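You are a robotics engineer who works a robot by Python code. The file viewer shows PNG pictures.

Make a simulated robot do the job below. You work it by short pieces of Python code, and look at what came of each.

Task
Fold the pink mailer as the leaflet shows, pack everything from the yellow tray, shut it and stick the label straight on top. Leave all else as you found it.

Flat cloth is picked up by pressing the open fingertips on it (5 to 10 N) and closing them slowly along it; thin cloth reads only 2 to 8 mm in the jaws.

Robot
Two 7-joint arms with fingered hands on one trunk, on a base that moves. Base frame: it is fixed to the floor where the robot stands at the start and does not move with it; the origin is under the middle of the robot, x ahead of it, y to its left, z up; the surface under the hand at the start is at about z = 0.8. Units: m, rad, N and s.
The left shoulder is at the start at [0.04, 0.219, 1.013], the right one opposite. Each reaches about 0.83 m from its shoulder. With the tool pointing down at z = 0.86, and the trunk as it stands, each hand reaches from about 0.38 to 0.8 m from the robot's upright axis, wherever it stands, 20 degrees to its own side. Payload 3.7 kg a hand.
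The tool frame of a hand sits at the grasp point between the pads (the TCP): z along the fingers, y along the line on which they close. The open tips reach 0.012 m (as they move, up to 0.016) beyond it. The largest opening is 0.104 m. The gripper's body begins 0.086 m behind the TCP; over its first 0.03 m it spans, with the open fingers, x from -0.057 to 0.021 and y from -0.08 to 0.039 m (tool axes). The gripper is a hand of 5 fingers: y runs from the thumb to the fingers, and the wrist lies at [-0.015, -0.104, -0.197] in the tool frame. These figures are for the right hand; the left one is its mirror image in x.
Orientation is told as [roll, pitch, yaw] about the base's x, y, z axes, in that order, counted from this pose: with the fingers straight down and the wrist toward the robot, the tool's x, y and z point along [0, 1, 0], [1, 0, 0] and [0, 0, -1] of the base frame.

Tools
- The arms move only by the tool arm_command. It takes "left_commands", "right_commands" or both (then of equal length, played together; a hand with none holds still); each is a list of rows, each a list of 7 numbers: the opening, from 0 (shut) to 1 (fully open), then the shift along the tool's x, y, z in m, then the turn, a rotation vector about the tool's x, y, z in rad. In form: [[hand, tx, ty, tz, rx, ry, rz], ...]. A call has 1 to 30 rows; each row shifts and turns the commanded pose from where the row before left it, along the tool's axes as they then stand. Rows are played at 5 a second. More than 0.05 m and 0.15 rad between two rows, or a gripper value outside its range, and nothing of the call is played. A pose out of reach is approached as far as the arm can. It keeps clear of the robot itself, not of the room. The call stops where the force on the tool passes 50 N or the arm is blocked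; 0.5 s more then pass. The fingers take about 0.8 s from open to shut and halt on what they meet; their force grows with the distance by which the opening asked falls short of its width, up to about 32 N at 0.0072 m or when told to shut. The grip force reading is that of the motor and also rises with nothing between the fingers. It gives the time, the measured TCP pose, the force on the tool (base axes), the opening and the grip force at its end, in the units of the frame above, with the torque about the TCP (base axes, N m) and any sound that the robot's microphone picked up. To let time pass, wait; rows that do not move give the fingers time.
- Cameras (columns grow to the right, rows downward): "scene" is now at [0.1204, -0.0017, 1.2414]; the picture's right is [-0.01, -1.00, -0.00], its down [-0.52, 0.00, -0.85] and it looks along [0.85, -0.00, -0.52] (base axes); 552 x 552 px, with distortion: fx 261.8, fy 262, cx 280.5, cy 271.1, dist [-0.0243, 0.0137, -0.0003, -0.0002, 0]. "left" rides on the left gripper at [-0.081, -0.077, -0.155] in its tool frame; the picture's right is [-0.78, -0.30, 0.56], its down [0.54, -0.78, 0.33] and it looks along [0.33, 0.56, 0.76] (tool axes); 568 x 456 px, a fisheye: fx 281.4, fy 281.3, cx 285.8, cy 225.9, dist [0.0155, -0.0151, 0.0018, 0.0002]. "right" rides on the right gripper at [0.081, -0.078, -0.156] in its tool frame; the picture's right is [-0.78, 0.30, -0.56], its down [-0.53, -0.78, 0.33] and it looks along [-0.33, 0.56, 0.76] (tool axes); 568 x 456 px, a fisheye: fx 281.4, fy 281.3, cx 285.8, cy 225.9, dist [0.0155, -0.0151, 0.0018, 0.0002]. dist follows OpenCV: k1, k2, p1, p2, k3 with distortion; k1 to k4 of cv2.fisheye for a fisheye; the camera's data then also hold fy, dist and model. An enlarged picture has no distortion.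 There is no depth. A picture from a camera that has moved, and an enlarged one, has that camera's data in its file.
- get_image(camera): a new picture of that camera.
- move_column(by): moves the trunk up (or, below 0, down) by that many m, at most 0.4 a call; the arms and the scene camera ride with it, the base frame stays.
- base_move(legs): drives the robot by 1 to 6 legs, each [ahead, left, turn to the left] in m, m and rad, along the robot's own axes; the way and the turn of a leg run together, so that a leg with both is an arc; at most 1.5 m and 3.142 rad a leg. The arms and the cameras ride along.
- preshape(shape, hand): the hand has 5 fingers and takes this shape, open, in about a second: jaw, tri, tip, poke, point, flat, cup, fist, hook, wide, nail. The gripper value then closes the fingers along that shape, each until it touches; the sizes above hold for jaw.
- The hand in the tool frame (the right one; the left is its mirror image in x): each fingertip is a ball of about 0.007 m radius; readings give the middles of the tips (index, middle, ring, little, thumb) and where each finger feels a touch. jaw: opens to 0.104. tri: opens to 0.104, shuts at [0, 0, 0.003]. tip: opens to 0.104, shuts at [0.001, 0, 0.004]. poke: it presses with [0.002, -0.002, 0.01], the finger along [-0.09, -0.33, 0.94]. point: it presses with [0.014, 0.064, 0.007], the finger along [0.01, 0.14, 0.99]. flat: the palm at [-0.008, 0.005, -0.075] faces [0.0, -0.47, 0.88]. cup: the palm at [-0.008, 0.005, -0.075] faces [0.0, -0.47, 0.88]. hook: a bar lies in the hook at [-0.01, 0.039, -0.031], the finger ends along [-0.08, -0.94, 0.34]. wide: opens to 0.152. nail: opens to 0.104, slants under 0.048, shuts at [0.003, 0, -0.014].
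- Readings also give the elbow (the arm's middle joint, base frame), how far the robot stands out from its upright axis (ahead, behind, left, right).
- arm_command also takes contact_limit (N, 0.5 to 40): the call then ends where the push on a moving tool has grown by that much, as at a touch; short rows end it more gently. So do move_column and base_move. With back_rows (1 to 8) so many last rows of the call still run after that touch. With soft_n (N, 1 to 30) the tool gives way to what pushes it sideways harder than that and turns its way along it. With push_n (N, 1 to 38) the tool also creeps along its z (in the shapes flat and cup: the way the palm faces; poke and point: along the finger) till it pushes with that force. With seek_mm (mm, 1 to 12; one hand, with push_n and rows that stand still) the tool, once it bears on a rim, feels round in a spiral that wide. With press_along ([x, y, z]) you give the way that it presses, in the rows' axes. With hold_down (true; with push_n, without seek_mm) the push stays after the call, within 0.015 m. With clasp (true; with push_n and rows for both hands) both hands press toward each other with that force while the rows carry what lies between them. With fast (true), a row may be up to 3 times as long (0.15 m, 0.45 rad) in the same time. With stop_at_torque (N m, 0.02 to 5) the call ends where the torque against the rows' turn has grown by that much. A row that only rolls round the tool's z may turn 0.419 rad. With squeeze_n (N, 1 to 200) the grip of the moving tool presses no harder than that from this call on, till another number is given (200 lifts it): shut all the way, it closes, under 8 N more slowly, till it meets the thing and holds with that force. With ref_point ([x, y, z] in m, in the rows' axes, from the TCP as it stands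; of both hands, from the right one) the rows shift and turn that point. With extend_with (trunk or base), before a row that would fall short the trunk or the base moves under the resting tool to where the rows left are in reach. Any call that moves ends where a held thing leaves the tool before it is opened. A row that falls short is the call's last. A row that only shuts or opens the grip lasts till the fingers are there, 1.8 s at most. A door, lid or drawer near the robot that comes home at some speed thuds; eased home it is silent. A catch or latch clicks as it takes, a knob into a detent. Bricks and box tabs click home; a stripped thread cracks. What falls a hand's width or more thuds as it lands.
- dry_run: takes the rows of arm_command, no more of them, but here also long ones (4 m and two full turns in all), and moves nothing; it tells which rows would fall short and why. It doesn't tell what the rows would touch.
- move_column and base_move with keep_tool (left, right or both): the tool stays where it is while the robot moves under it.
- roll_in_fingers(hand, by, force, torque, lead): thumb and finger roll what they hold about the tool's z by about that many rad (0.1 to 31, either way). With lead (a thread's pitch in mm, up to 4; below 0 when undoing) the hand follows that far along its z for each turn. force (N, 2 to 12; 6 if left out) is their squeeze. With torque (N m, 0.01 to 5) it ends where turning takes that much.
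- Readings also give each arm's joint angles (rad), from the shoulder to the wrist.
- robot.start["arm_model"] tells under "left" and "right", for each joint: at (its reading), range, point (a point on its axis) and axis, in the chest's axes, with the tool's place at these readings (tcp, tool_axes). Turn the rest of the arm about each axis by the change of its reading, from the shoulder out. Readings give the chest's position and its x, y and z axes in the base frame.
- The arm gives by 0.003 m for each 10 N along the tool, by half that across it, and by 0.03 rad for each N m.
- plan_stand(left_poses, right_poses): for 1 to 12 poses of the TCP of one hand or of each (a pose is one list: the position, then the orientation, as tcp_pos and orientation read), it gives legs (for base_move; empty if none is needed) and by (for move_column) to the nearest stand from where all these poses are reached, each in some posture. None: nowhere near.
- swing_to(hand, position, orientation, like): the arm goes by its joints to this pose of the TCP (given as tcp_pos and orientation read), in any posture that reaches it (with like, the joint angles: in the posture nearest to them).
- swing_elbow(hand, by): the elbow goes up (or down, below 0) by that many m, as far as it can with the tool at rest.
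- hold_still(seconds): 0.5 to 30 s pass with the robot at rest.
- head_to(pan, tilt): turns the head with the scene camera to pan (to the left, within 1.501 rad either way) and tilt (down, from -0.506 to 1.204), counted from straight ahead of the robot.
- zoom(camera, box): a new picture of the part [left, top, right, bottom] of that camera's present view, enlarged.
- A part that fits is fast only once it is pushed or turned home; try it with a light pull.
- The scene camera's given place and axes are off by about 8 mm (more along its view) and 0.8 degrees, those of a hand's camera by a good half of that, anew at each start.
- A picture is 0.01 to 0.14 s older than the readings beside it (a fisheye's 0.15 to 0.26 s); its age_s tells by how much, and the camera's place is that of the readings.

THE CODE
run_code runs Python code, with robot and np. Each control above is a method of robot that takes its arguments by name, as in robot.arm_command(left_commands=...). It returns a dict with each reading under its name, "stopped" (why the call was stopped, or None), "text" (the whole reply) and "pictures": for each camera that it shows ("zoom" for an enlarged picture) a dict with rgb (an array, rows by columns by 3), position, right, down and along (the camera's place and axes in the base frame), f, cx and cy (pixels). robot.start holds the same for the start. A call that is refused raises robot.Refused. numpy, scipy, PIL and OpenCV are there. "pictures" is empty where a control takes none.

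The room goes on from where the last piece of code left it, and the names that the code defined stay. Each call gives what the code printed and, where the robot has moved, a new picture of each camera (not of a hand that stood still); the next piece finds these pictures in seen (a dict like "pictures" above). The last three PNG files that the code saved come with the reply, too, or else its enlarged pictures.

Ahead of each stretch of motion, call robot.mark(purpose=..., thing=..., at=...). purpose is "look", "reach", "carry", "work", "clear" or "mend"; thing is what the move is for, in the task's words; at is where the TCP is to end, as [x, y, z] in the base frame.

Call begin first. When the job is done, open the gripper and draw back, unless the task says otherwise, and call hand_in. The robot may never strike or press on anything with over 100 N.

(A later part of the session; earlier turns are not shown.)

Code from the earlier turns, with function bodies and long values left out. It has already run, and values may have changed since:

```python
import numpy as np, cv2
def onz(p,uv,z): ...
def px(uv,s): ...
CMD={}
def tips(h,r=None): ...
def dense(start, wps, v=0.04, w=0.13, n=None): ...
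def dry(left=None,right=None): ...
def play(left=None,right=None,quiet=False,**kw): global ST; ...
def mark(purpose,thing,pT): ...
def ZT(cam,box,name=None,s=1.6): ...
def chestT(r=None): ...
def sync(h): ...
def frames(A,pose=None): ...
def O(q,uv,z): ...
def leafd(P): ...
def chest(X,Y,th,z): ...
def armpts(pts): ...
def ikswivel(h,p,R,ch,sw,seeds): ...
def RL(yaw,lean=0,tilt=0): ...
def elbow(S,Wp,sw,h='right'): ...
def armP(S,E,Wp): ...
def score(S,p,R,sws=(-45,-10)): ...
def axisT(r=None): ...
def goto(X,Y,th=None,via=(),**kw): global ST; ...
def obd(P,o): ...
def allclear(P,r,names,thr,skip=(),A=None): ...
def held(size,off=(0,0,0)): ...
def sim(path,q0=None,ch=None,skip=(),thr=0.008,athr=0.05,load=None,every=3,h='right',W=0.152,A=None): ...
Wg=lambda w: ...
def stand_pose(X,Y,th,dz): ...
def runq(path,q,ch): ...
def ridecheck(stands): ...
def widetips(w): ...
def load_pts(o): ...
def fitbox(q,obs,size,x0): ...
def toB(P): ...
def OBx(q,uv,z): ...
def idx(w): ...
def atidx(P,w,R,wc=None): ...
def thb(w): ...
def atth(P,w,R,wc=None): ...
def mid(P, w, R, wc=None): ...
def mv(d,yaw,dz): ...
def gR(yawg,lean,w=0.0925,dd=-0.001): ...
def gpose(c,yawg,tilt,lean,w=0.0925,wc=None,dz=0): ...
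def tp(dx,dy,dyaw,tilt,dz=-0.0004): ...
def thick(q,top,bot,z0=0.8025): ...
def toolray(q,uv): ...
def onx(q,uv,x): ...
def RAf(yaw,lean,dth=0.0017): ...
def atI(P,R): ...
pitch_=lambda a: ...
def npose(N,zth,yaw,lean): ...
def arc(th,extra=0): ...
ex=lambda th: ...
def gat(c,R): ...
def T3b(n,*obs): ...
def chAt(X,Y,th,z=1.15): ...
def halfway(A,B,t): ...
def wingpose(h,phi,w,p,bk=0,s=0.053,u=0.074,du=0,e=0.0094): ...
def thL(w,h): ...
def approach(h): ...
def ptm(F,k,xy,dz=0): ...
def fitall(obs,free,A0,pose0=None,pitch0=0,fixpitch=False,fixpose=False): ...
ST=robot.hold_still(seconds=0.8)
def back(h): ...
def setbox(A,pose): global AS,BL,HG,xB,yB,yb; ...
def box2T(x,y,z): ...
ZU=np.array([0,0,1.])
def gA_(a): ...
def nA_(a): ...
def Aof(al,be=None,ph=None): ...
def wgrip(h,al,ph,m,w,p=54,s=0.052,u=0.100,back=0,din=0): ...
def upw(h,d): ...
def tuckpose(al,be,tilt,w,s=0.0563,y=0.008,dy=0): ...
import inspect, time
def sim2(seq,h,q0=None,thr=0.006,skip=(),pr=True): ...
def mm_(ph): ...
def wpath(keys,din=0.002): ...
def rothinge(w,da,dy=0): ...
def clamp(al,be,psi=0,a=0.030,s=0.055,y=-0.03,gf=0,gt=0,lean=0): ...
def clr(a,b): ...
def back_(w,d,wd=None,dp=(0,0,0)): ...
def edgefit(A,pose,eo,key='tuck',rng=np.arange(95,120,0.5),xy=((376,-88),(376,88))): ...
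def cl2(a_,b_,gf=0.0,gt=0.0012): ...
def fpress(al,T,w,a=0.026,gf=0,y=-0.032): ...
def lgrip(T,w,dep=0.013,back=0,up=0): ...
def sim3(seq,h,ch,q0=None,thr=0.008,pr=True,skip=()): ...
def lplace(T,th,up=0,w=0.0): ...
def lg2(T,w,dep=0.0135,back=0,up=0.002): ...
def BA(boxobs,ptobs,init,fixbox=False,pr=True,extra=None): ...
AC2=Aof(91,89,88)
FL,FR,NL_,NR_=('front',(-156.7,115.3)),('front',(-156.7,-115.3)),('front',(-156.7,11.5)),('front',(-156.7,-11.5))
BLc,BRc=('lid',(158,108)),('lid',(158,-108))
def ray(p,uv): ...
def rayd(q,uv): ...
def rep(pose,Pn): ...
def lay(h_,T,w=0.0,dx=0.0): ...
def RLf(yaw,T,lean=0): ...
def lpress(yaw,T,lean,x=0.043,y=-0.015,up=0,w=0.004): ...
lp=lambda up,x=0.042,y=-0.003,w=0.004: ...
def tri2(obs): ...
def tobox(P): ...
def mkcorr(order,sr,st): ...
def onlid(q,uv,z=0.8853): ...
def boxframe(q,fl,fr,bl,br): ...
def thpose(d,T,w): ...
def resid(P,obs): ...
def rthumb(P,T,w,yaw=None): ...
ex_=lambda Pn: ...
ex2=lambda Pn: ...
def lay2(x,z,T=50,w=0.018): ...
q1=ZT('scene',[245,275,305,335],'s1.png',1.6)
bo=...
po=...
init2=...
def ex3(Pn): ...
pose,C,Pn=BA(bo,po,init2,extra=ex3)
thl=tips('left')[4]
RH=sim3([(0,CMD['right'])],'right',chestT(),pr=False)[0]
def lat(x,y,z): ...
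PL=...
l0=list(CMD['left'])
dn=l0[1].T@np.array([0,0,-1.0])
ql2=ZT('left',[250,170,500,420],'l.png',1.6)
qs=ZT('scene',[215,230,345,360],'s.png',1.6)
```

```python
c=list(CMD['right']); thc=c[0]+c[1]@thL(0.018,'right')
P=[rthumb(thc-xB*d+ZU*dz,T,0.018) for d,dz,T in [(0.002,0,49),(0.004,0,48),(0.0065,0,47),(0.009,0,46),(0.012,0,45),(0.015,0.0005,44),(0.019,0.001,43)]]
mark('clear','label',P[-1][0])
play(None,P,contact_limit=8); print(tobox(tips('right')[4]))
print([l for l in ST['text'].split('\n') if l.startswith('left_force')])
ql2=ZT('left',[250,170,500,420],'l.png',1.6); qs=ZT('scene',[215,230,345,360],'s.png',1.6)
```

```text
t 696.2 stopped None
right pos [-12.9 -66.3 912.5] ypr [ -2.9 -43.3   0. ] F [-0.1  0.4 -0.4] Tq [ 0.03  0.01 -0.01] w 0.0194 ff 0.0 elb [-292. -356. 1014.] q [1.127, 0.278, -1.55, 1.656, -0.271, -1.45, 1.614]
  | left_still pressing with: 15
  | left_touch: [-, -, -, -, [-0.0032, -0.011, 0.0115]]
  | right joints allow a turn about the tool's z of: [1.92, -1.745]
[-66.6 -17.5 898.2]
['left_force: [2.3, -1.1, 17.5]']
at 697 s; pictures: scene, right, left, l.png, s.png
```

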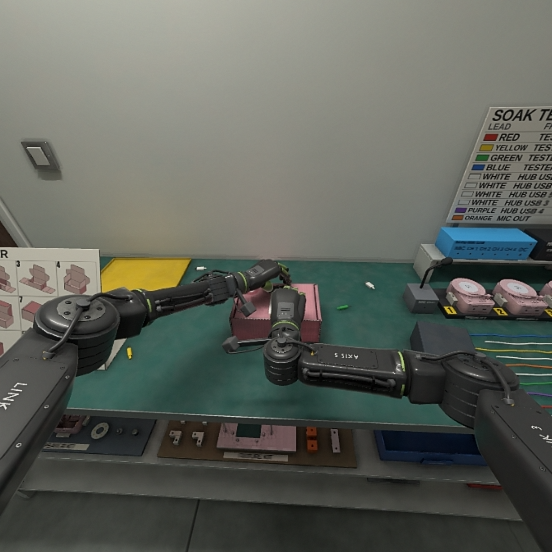

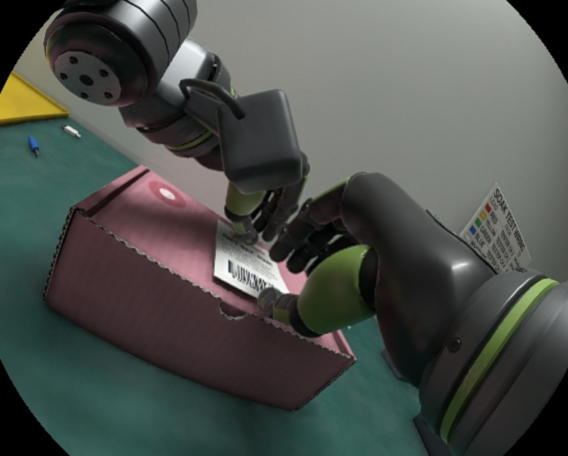

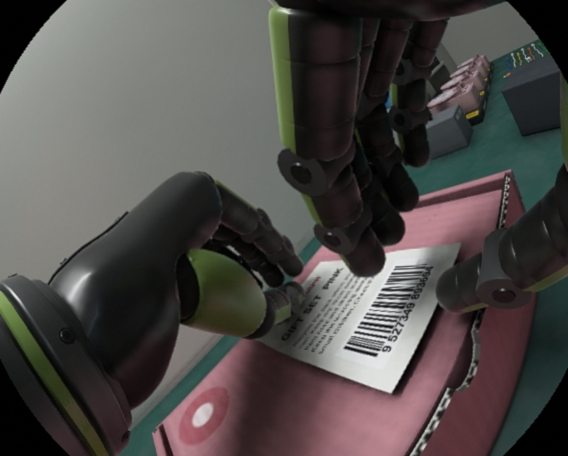

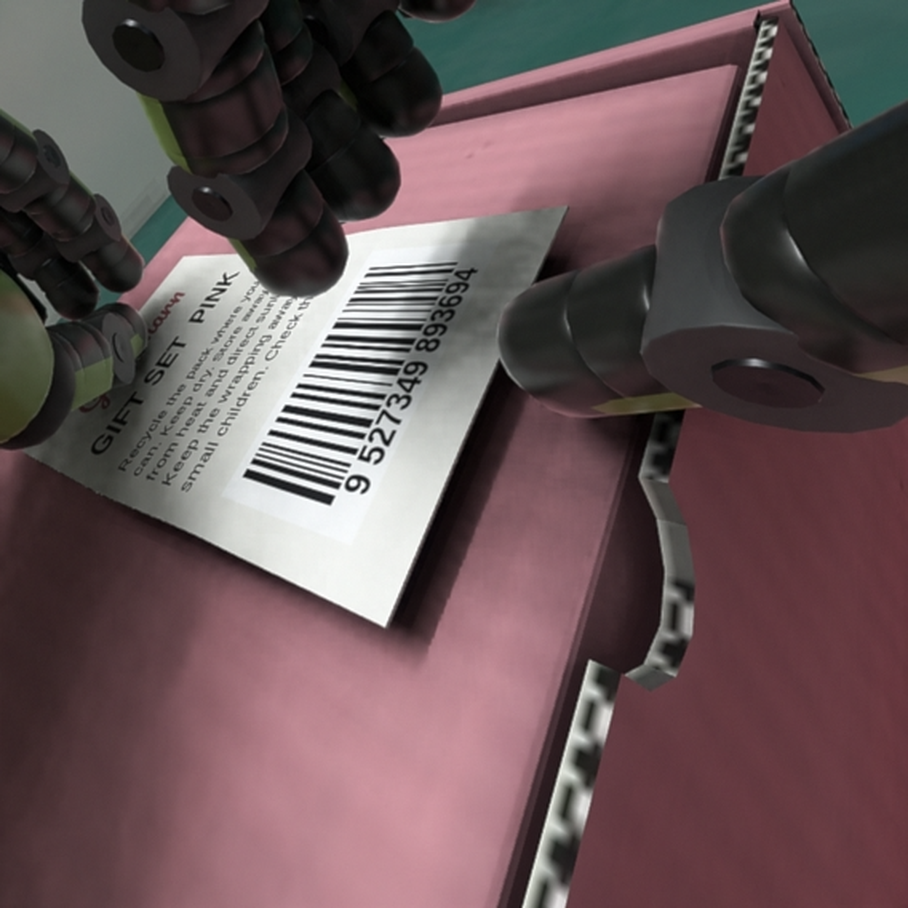

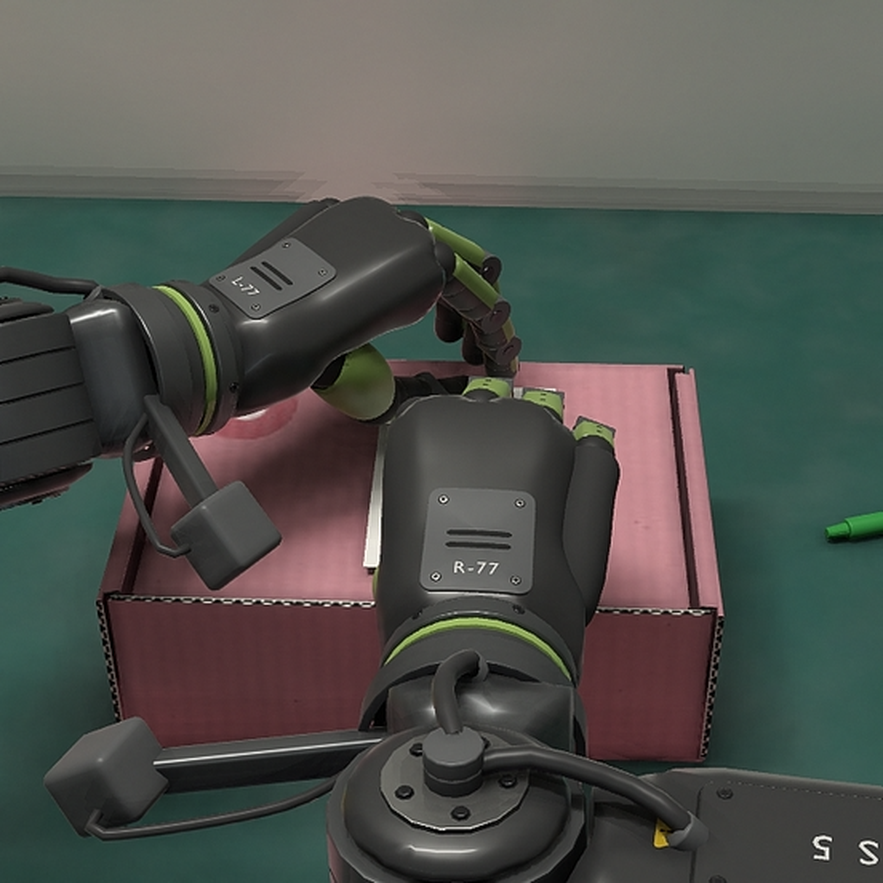

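```python
c=list(CMD['right'])
P=dense(c,[[c[0]+np.array([-0.022,-0.008,0.010]),c[1],Wg(0.022)],[np.array([-0.08,-0.13,0.965]),RL(-1,0,43),Wg(0.035)],[np.array([-0.11,-0.22,0.995]),RL(0,0,43),Wg(0.05)]],0.024,0.1)
LH=sim3([(0,CMD['left'])],'left',chestT(),pr=False)[0]
o=sim3([(i,w) for i,w in enumerate(P)],'right',chestT(),thr=0.01,pr=False); print([clr(k,LH)[0] for k in o])
mark('clear','label',P[-1][0])
play(None,P)
ql2=ZT('left',[250,170,500,420],'l.png',1.6); qs=ZT('scene',[215,230,345,360],'s.png',1.6); qr=ZT('right',[0,100,260,360],'r.png',1.6)
```

```text
[42, 59, 77, 93, 110, 129, 150, 173, 196]
t 699.8 stopped None
right pos [-109.8 -221.1  992. ] ypr [ -0.3 -43.    0.3] F [-0.1  0.5 -0.2] Tq [ 0.02 -0.    0.01] w 0.0492 ff 0.0 elb [-371. -526. 1067.] q [1.183, 0.897, -1.485, 2.361, -0.147, -1.473, 1.539]
  | left_still pressing with: 15
  | left_touch: [-, -, -, -, [-0.0043, -0.012, 0.0114]]
  | right joints allow a turn about the tool's z of: [1.396, -1.571]
at 700 s; pictures: scene, right, l.png, s.png, r.png
```

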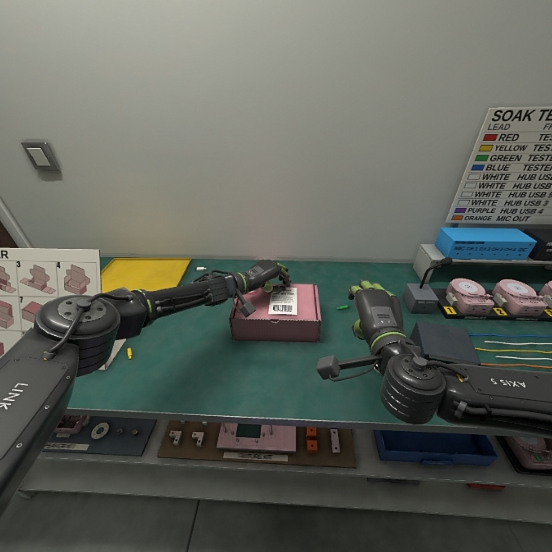

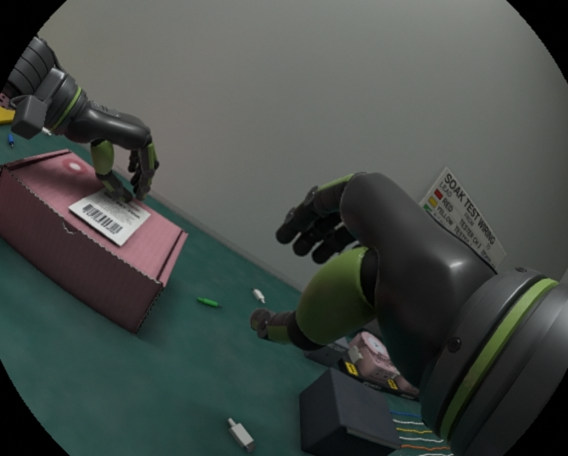

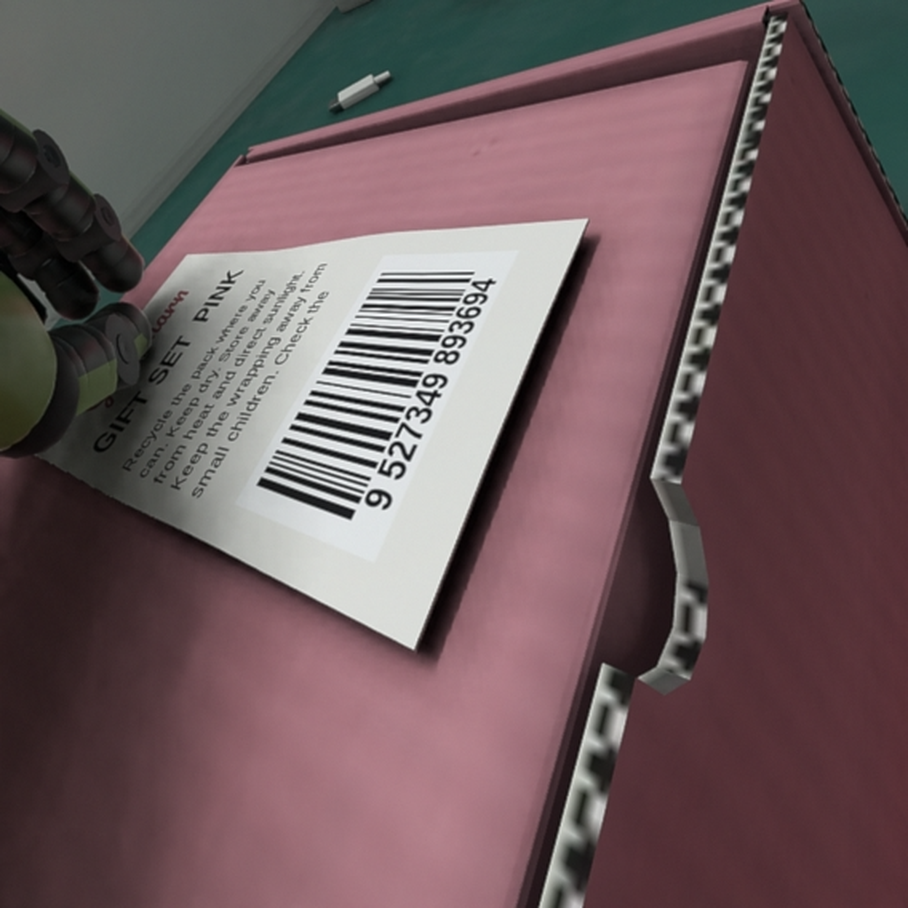

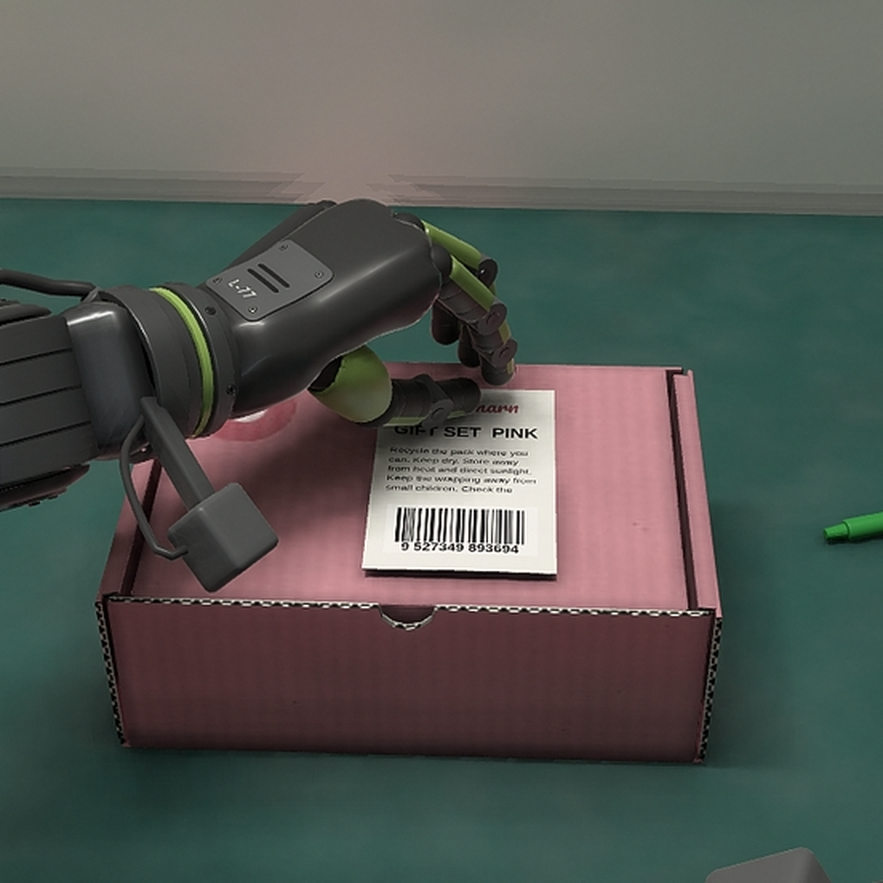

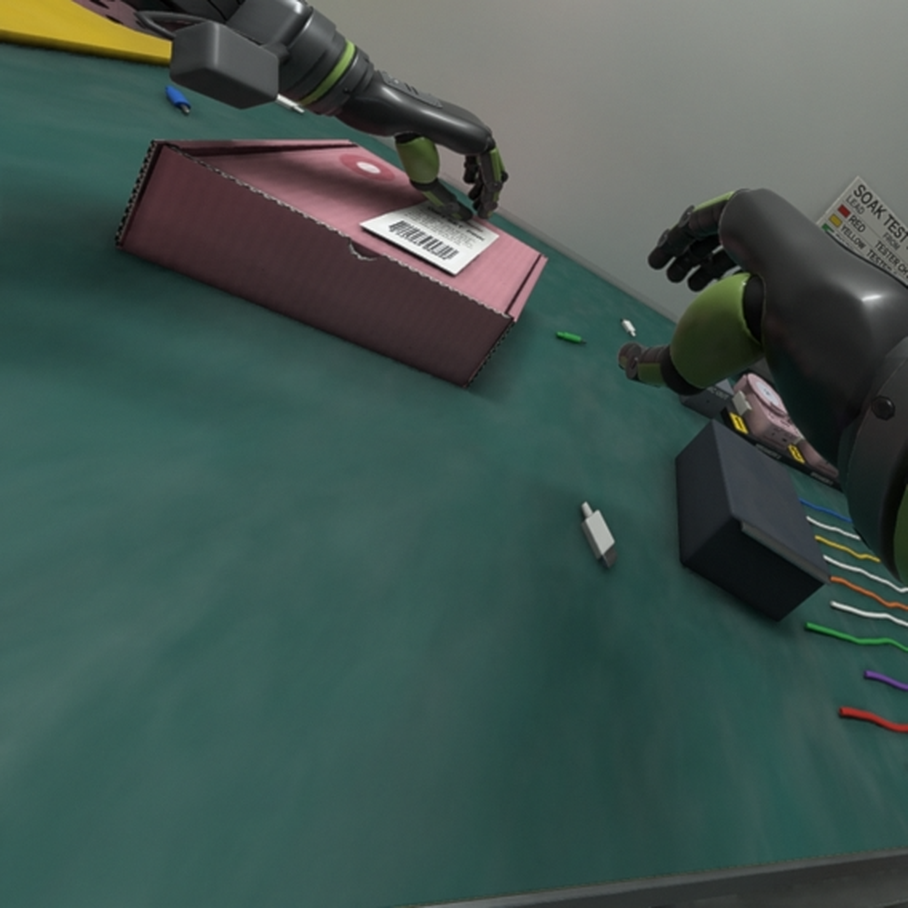

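```python
sync('left'); l0=list(CMD['left']); dn=l0[1].T@np.array([0,0,-1.0]); print(tobox(tips('left')[4]))
ds=[0,0.001,0.004,0.009,0.015,0.022,0.029,0.036,0.043]
PL=[[l0[0]-xB*d,l0[1],l0[2]] for d in ds]
mark('work','label',PL[-1][0])
play(PL,None,push_n=8,press_along=[float(v) for v in dn]); sync('left'); print(tobox(tips('left')[4]))
ql2=ZT('left',[250,170,500,420],'l.png',1.6); qs=ZT('scene',[215,230,345,360],'s.png',1.6)
```

```text
[ 46.1 -19.6 894.9]
t 702.0 stopped None
left pos [ 48.1 -72.6 903.8] ypr [-49.7 -40.5  -0.2] F [2.  1.1 8. ] Tq [-0.01  0.02  0.02] w 0.003 ff 0.0 elb [-292.  266. 1093.] q [1.401, 0.433, -1.827, 1.162, 0.803, 0.192, 0.716]
  | left_touch: [-, -, -, -, [-0.0026, -0.0163, 0.0131]]
  | left joints allow a turn about the tool's z of: [0.873, -0.175]
[  1.5 -18.7 892.8]
at 702 s; pictures: scene, left, l.png, s.png
```

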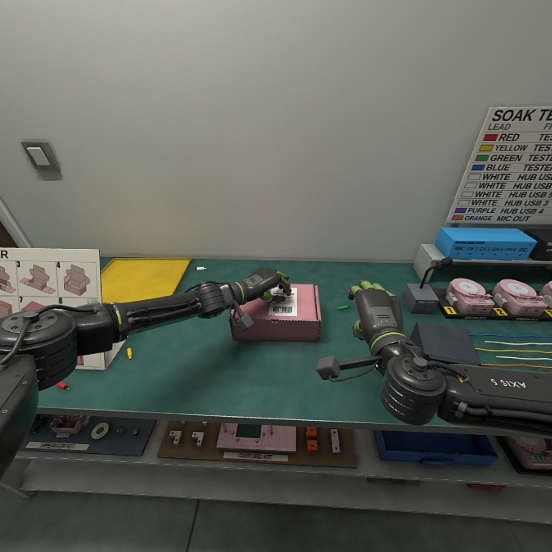

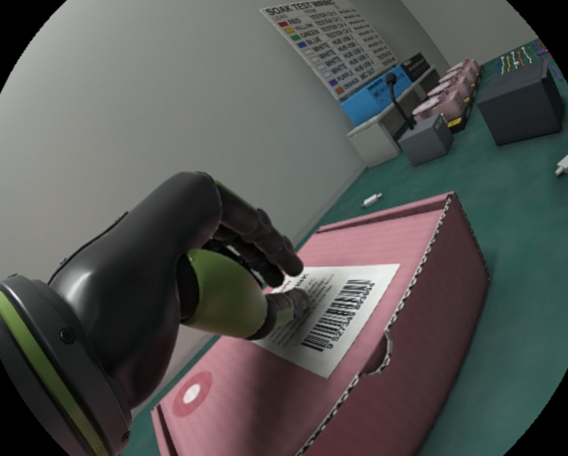

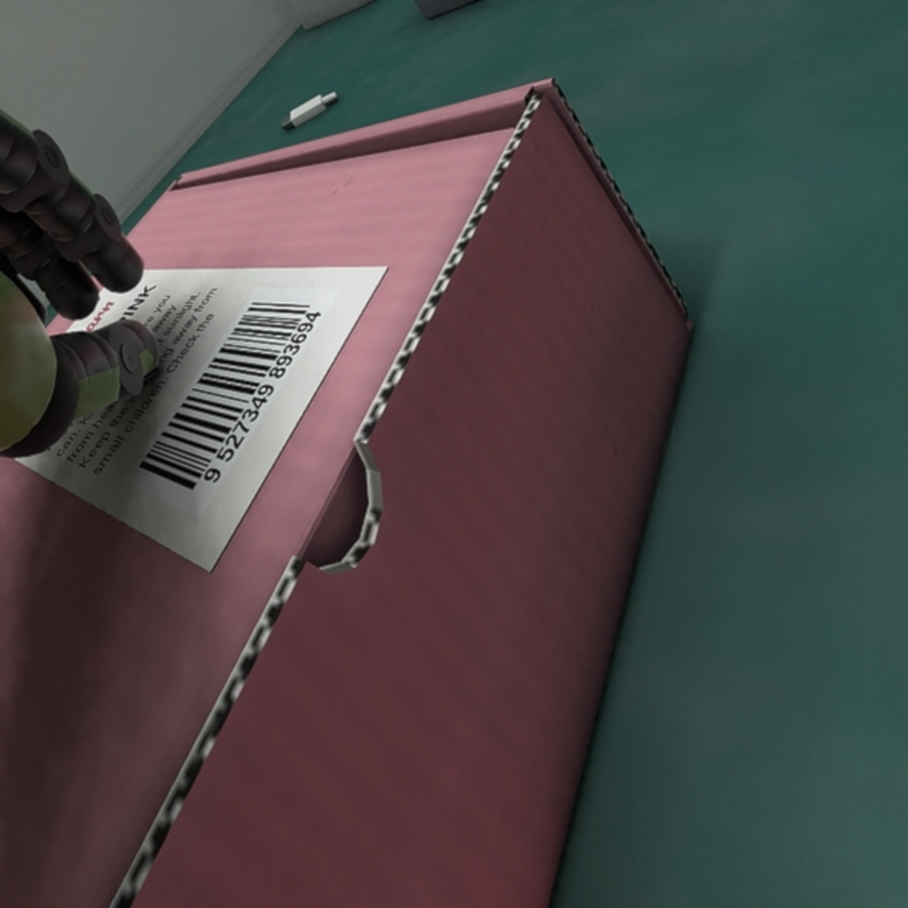

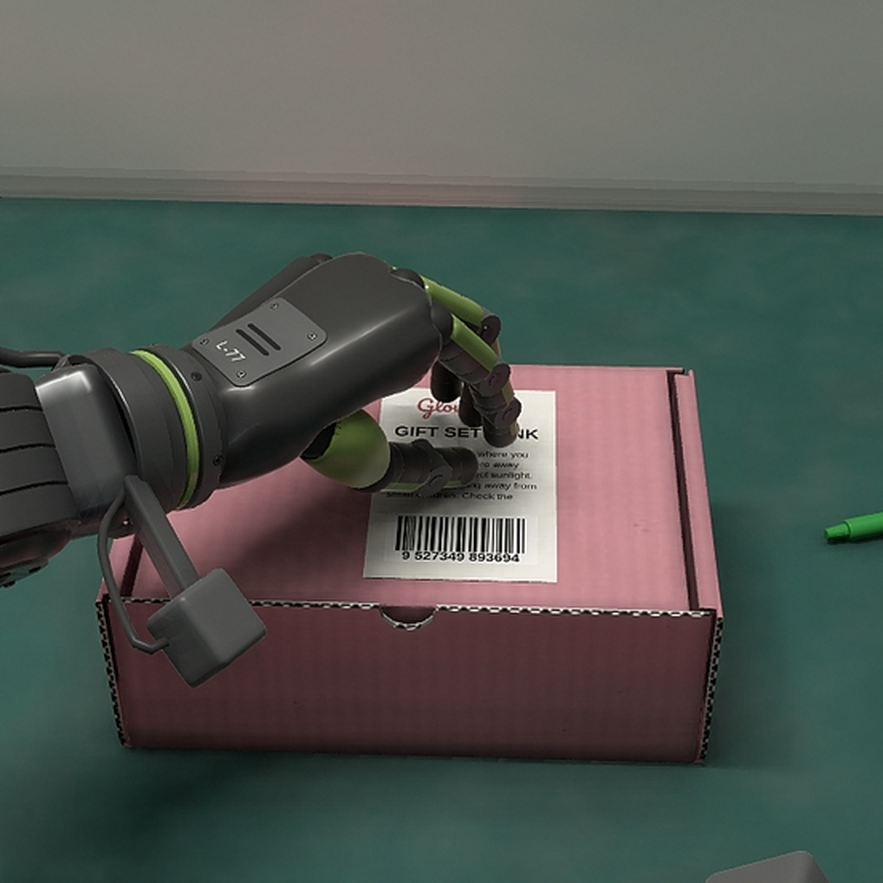

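```python
l0=list(CMD['left']); dn=l0[1].T@np.array([0,0,-1.0]); s0=tobox(tips('left')[4])[:2]/1000
pts=np.array([s0,(-0.030,-0.019),(-0.046,-0.022),(-0.048,-0.034),(-0.045,-0.046),(-0.030,-0.047),(0.030,-0.047),(0.046,-0.045),(0.049,-0.032),(0.049,-0.006),(0.046,0.006),(0.030,0.008),(-0.030,0.008),(-0.048,0.006)])
seg=np.r_[0,np.cumsum(np.linalg.norm(np.diff(pts,axis=0),axis=1))]; ss=np.linspace(0,seg[-1],29)[1:]; print(seg[-1])
XY=np.c_[np.interp(ss,seg,pts[:,0]),np.interp(ss,seg,pts[:,1])]
PL=[[l0[0]+xB*(x-s0[0])+yB*(y-s0[1]),l0[1],l0[2]] for x,y in XY]; PL.append(PL[-1])
o=sim3([(i,w) for i,w in enumerate(PL)][::2],'left',chestT(),thr=0.003,skip=('lid','tuck')); d_=dry(PL,None); print(d_)
```

```text
0.3094191696614065
0 [ 36 -72 899] [ 1.37  0.46 -1.79  1.21  0.8   0.16  0.68] e0 wr [-85  97 983] el [-296  274 1084]  
2 [ 14 -72 899] [ 1.29  0.52 -1.66  1.34  0.76  0.06  0.61] e0 wr [-107   96  983] el [-310  292 1067]  
4 [ -2 -82 899] [ 1.21  0.54 -1.55  1.42  0.72 -0.03  0.57] e0 wr [-123   87  983] el [-318  296 1048]  
6 [  5 -99 899] [ 1.22  0.48 -1.55  1.37  0.72 -0.03  0.57] e0 wr [-116   70  983] el [-311  280 1046]  
8 [  28 -100  899] [ 1.3   0.43 -1.67  1.24  0.75  0.06  0.64] e0 wr [-94  69 983] el [-297  264 1066]  
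10 [  50 -100  899] [ 1.37  0.36 -1.79  1.11  0.76  0.16  0.74] e0 wr [-72  68 983] el [-285  244 1082]  
12 [  72 -100  899] [ 1.42  0.27 -1.9   0.95  0.75  0.26  0.86] e0 wr [-50  68 983] el [-276  219 1093]  
14 [ 92 -96 899] [ 1.44  0.19 -2.    0.78  0.73  0.36  0.98] e0 wr [-29  72 983] el [-271  195 1096]  
16 [ 95 -75 899] [ 1.45  0.23 -2.03  0.77  0.72  0.4   1.01] e0 wr [-27  94 983] el [-272  205 1099]  
18 [ 93 -53 899] [ 1.45  0.28 -2.04  0.8   0.71  0.43  1.01] e0 wr [-28 115 983] el [-275  221 1101]  
20 [ 76 -45 899] [ 1.45  0.37 -1.98  0.96  0.72  0.36  0.92] e0 wr [-46 123 983] el [-283  248 1102]  
22 [ 53 -45 899] [ 1.42  0.45 -1.89  1.12  0.72  0.27  0.83] e0 wr [-68 123 983] el [-293  273 1097]  
24 [ 31 -45 899] [ 1.37  0.53 -1.79  1.25  0.72  0.18  0.75] e0 wr [-90 123 983] el [-306  294 1087]  
26 [  9 -45 899] [ 1.31  0.59 -1.69  1.38  0.7   0.1   0.68] e0 wr [-112  123  983] el [-319  311 1073]  
28 [ -2 -46 899] [ 1.27  0.62 -1.64  1.43  0.69  0.06  0.66] e0 wr [-123  122  983] el [-326  318 1065] {'front': 'thumb2 3'} 
every row is in reach
left fingertips at the last pose, as now bent (base frame): [[0.622, -0.16, 0.902], [0.638, -0.154, 0.902], [0.652, -0.146, 0.906], [0.665, -0.134, 0.916], [0.622, -0.143, 0.889]]
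at 702 s; pictures: scene
```

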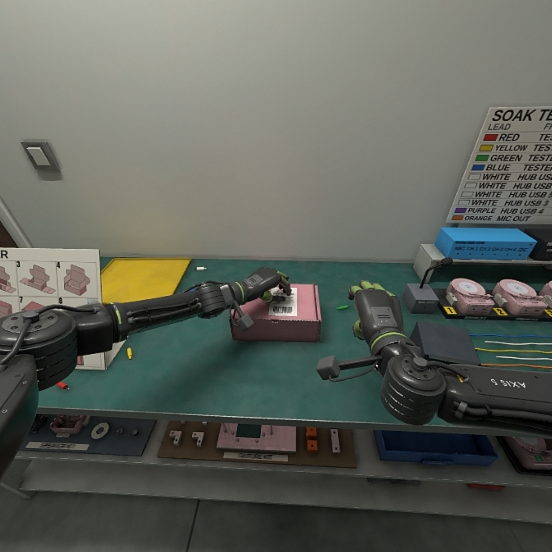

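```python
mark('work','label',PL[-1][0])
play(PL,None,push_n=8,press_along=[float(v) for v in dn]); sync('left'); print(tobox(tips('left')[4]))
ql2=ZT('left',[230,150,480,400],'l.png',1.6); qs=ZT('scene',[215,230,345,360],'s.png',1.6)
```

```text
t 708.1 stopped None
left pos [ -1.3 -47.  900.2] ypr [-49.9 -40.4  -0.1] F [1.9 0.7 6.1] Tq [0.03 0.02 0.01] w 0.003 ff 0.0 elb [-328.  318. 1065.] q [1.267, 0.621, -1.634, 1.442, 0.766, 0.058, 0.578]
  | left_touch: [-, -, -, -, [-0.0029, -0.015, 0.0123]]
  | left joints allow a turn about the tool's z of: [5.061, -2.094]
[-49.6   4.9 891.2]
at 708 s; pictures: scene, left, l.png, s.png
```

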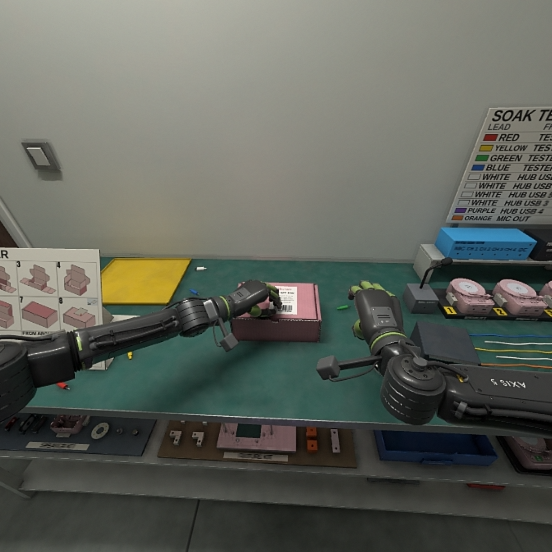

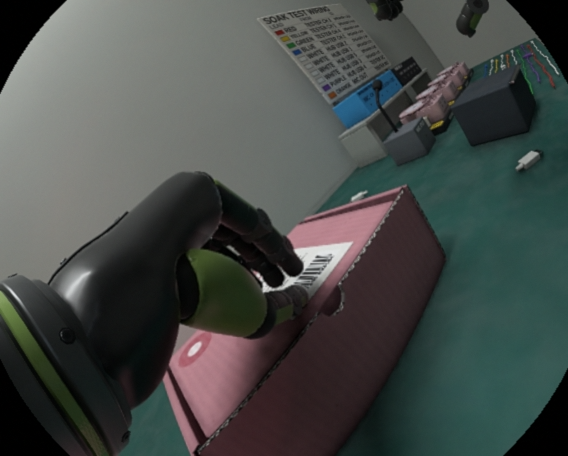

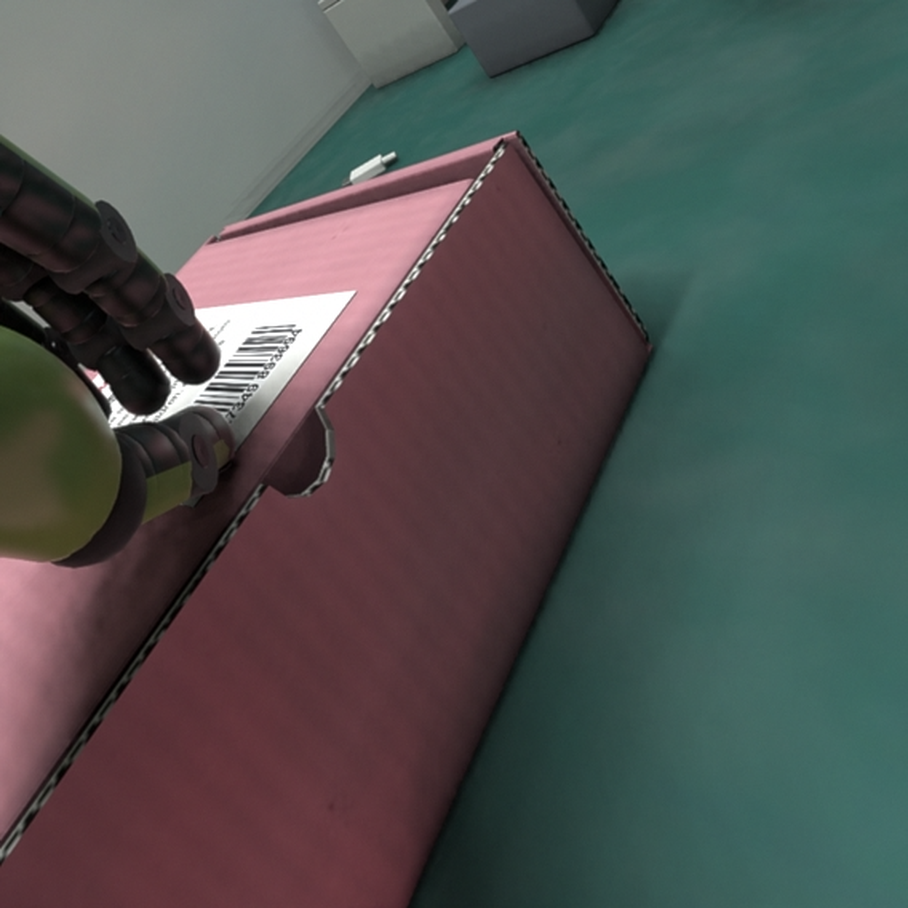

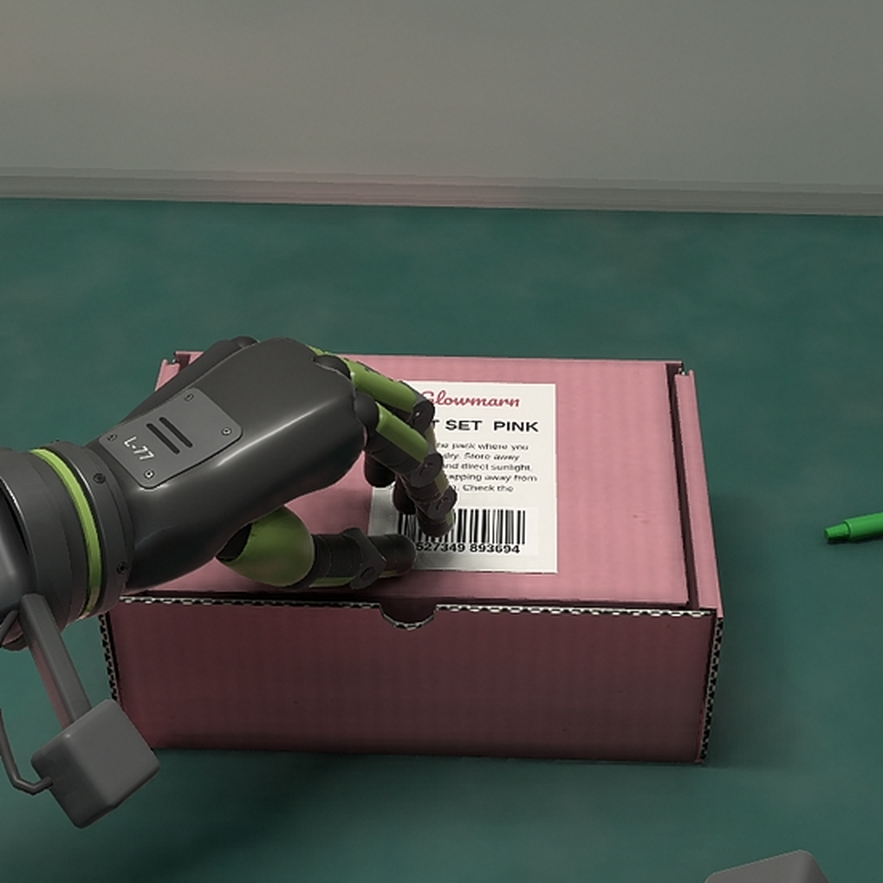

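```python
q1=ZT('scene',[295,275,335,315],'s1.png',1.6); q2=ZT('scene',[295,300,335,345],'s2.png',1.6); qr=ZT('right',[110,200,220,340],'r.png',1.6)
```

```text
at 708 s; pictures: s1.png, s2.png, r.png
```

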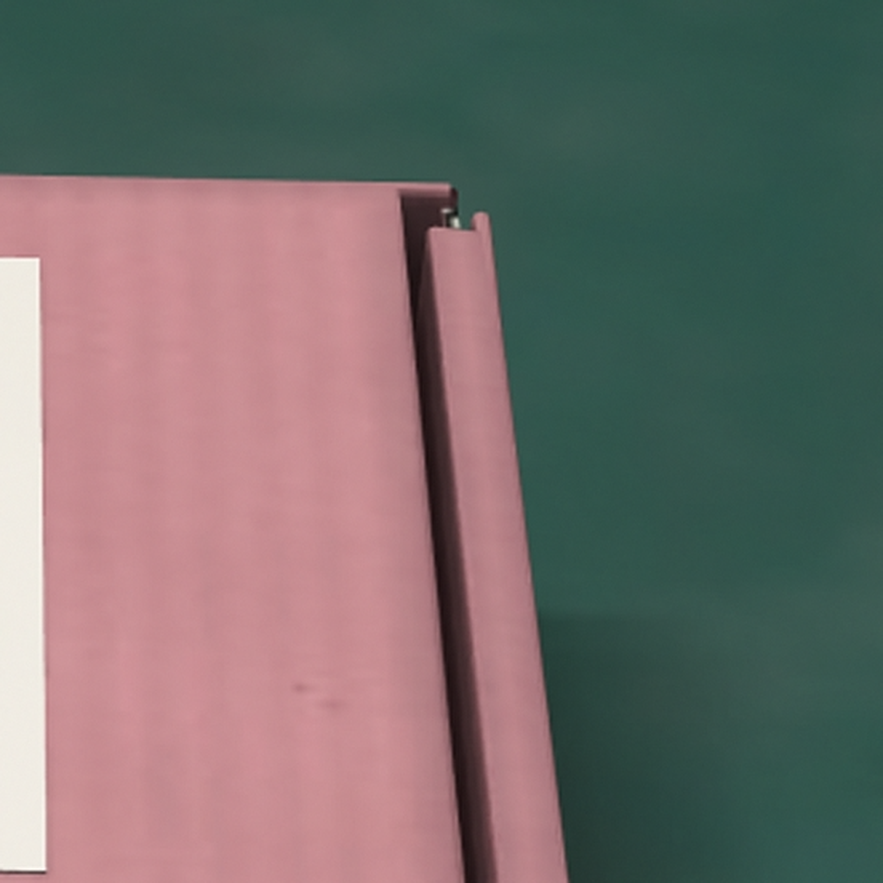

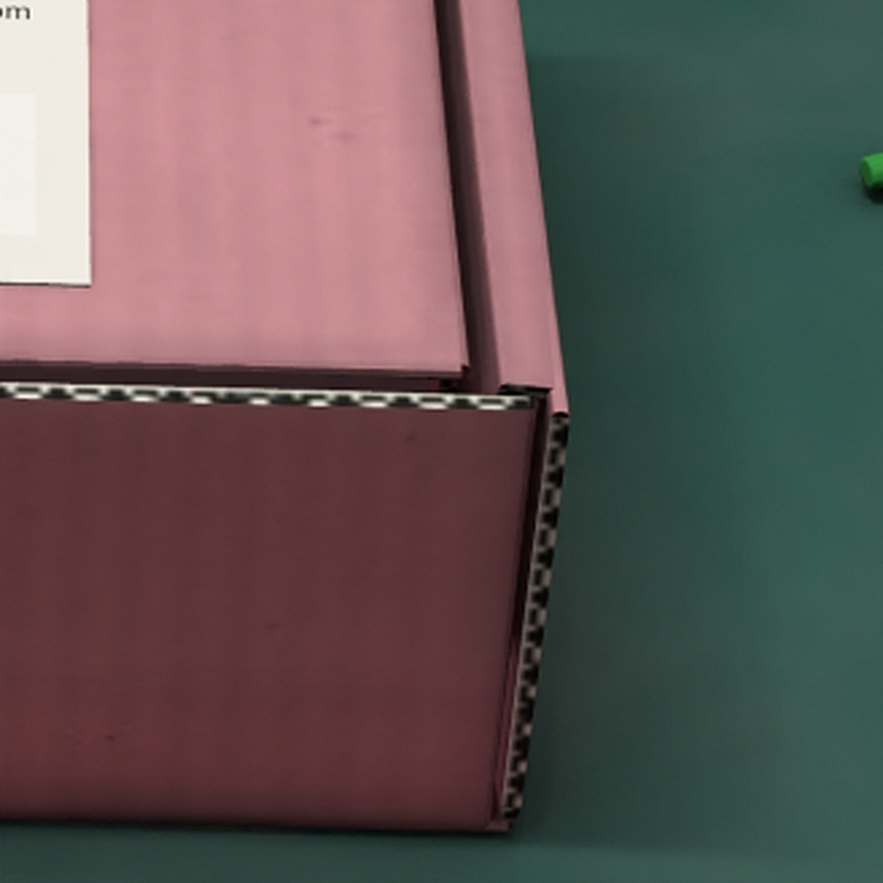

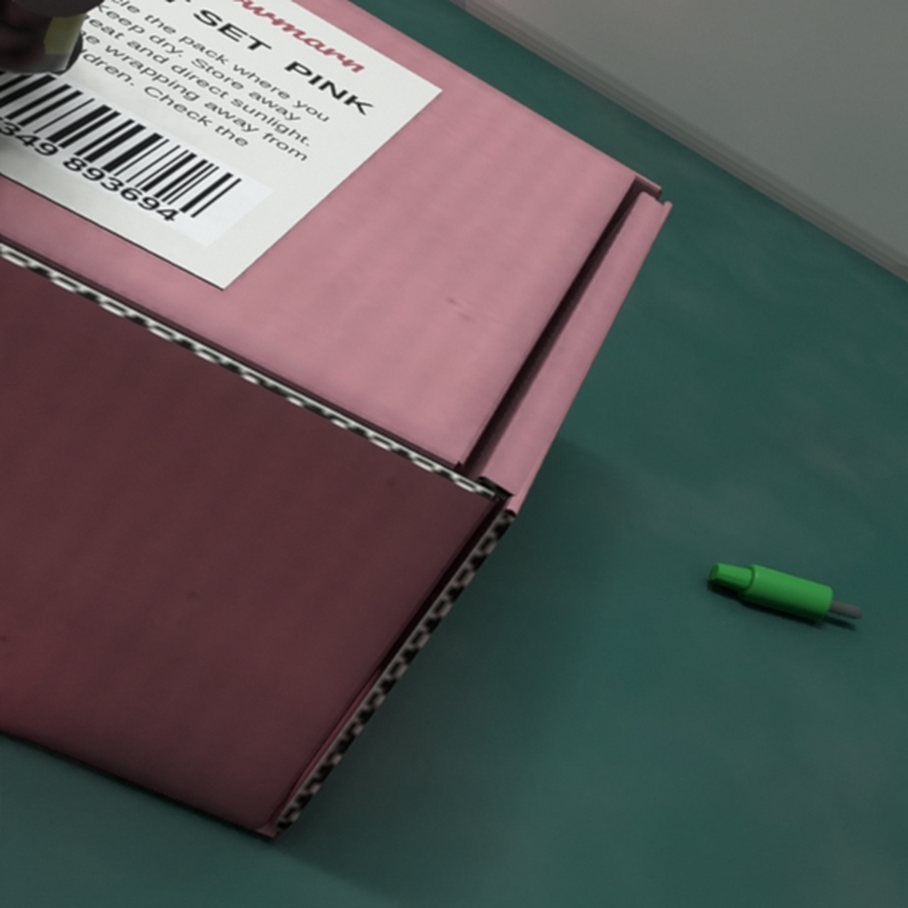

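```python
for nm,uv,z in [('lid back edge',(200,179),0.8853),('side wall back end',(481,212),0.8853),('label far right',(39,258),0.8853)]: print(nm,tobox(onz(q1,px(uv,q1['s']),z)))
print('lid front edge',tobox(onz(q2,px((300,368),q2['s']),0.881)),'front wall top',tobox(onz(q2,px((300,396),q2['s']),0.8838)))
xe=tobox(onz(q1,px((200,179),q1['s']),0.8853))[0]/1000
AB=dict(AC2,back=84.5,lid=97.2); AC=AB; print(tobox(ptm(frames(AB),'lid',(157,0))),tobox(ptm(frames(AB),'lid',(299.5,0))))
def lhook(x,z,y=0.0,yaw=-25,T=25): 
    R=RLf(yaw,T,0); return [box2T(x,y,z)-R@thL(0.008,'left'),R,CMD['left'][2]]
l0=list(CMD['left']); hk=lhook(xe+0.006,0.905)
wl=[[l0[0]+np.array([0.002,0,0.02]),l0[1],l0[2]],[lhook(0.02,0.918)[0],halfway(l0[1],hk[1],0.6),l0[2]],hk]
PL=dense(l0,wl,0.018,0.08)
sim3([(i,w) for i,w in enumerate(PL)]+[('hook',lhook(xe+0.006,0.890)),('hook',lhook(xe+0.006,0.887))],'left',chestT(),thr=0.006); print(dry(PL+[lhook(xe+0.006,0.882)],None))
```

```text
lid back edge [ 80.7 -81.  885.3]
side wall back end [  74.5 -119.3  885.3]
label far right [ 62.6 -58.5 885.3]
lid front edge [-64.8 -85.6 881. ] front wall top [-72.6 -85.1 883.8]
[ 82.1   0.  883.4] [-60.3   0.  879.2]
0 [  0 -46 915] [ 1.33  0.62 -1.68  1.45  0.78  0.05  0.61] e0 wr [-121  122  998] el [-323  319 1079]  
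1 [  8 -47 919] [ 1.3   0.61 -1.6   1.46  0.77 -0.06  0.62] e0 wr [-120  113 1010] el [-322  316 1074]  
2 [ 25 -49 923] [ 1.31  0.56 -1.57  1.42  0.76 -0.16  0.64] e0 wr [-110  100 1021] el [-315  303 1074]  
3 [ 47 -52 925] [ 1.33  0.5  -1.57  1.33  0.78 -0.23  0.66] e0 wr [ -94   86 1031] el [-304  285 1079]  
4 [ 68 -54 926] [ 1.36  0.43 -1.57  1.24  0.81 -0.28  0.67] e0 wr [ -78   72 1039] el [-293  266 1085]  
5 [ 86 -54 925] [ 1.39  0.37 -1.59  1.15  0.86 -0.31  0.66] e0 wr [ -63   62 1044] el [-285  248 1091]  
6 [103 -54 922] [ 1.41  0.31 -1.62  1.04  0.92 -0.33  0.63] e0 wr [ -48   53 1047] el [-278  228 1096]  
7 [121 -55 918] [ 1.42  0.23 -1.64  0.9   1.02 -0.33  0.56] e0 wr [ -33   43 1048] el [-272  205 1099]  
8 [138 -55 913] [ 1.42  0.14 -1.64  0.73  1.15 -0.35  0.44] e0 wr [ -17   34 1047] el [-268  176 1098]  
hook [138 -55 898] [ 1.39  0.13 -1.64  0.7   1.15 -0.32  0.42] e0 wr [ -17   34 1032] el [-269  172 1090] {'back': 'thumb3 0', 'lid': 'thumb3 0'} 
hook [138 -55 895] [ 1.39  0.12 -1.64  0.69  1.15 -0.31  0.42] e0 wr [ -17   34 1029] el [-270  171 1088] {'back': 'thumb3 -2', 'lid': 'thumb3 -2'} 
every row is in reach
left fingertips at the last pose, as now bent (base frame): [[0.758, -0.213, 0.89], [0.769, -0.2, 0.89], [0.78, -0.188, 0.894], [0.788, -0.174, 0.906], [0.748, -0.196, 0.882]]
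at 708 s; pictures: scene
```

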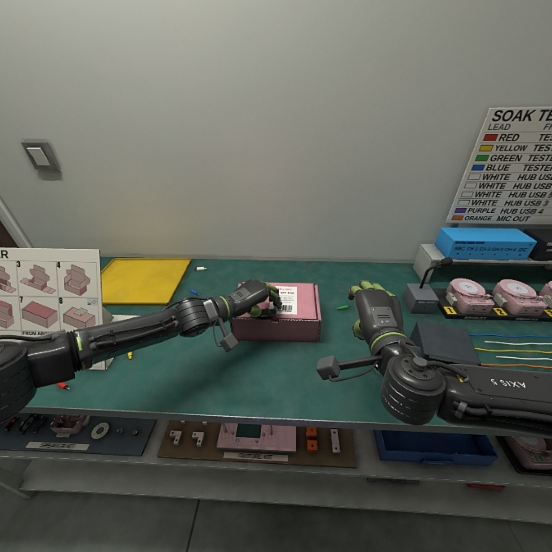

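```python
mark('clear','label',PL[0][0])
play(PL[:1],None)
time.sleep(0.3)
q1=ZT('scene',[295,275,335,315],'s1.png',1.6); qs=ZT('scene',[215,230,345,360],'s.png',1.6)
```

```text
t 709.4 stopped None
left pos [-3.00e-01 -4.61e+01  9.17e+02] ypr [-49.8 -40.1  -0.2] F [-0.1 -0.4 -0.6] Tq [0.01 0.   0.  ] w 0.0031 ff 0.1 elb [-324.  321. 1081.] q [1.321, 0.634, -1.663, 1.464, 0.782, 0.042, 0.606]
  | left joints allow a turn about the tool's z of: [5.061, -2.618]
at 709 s; pictures: scene, left, s1.png, s.png
```

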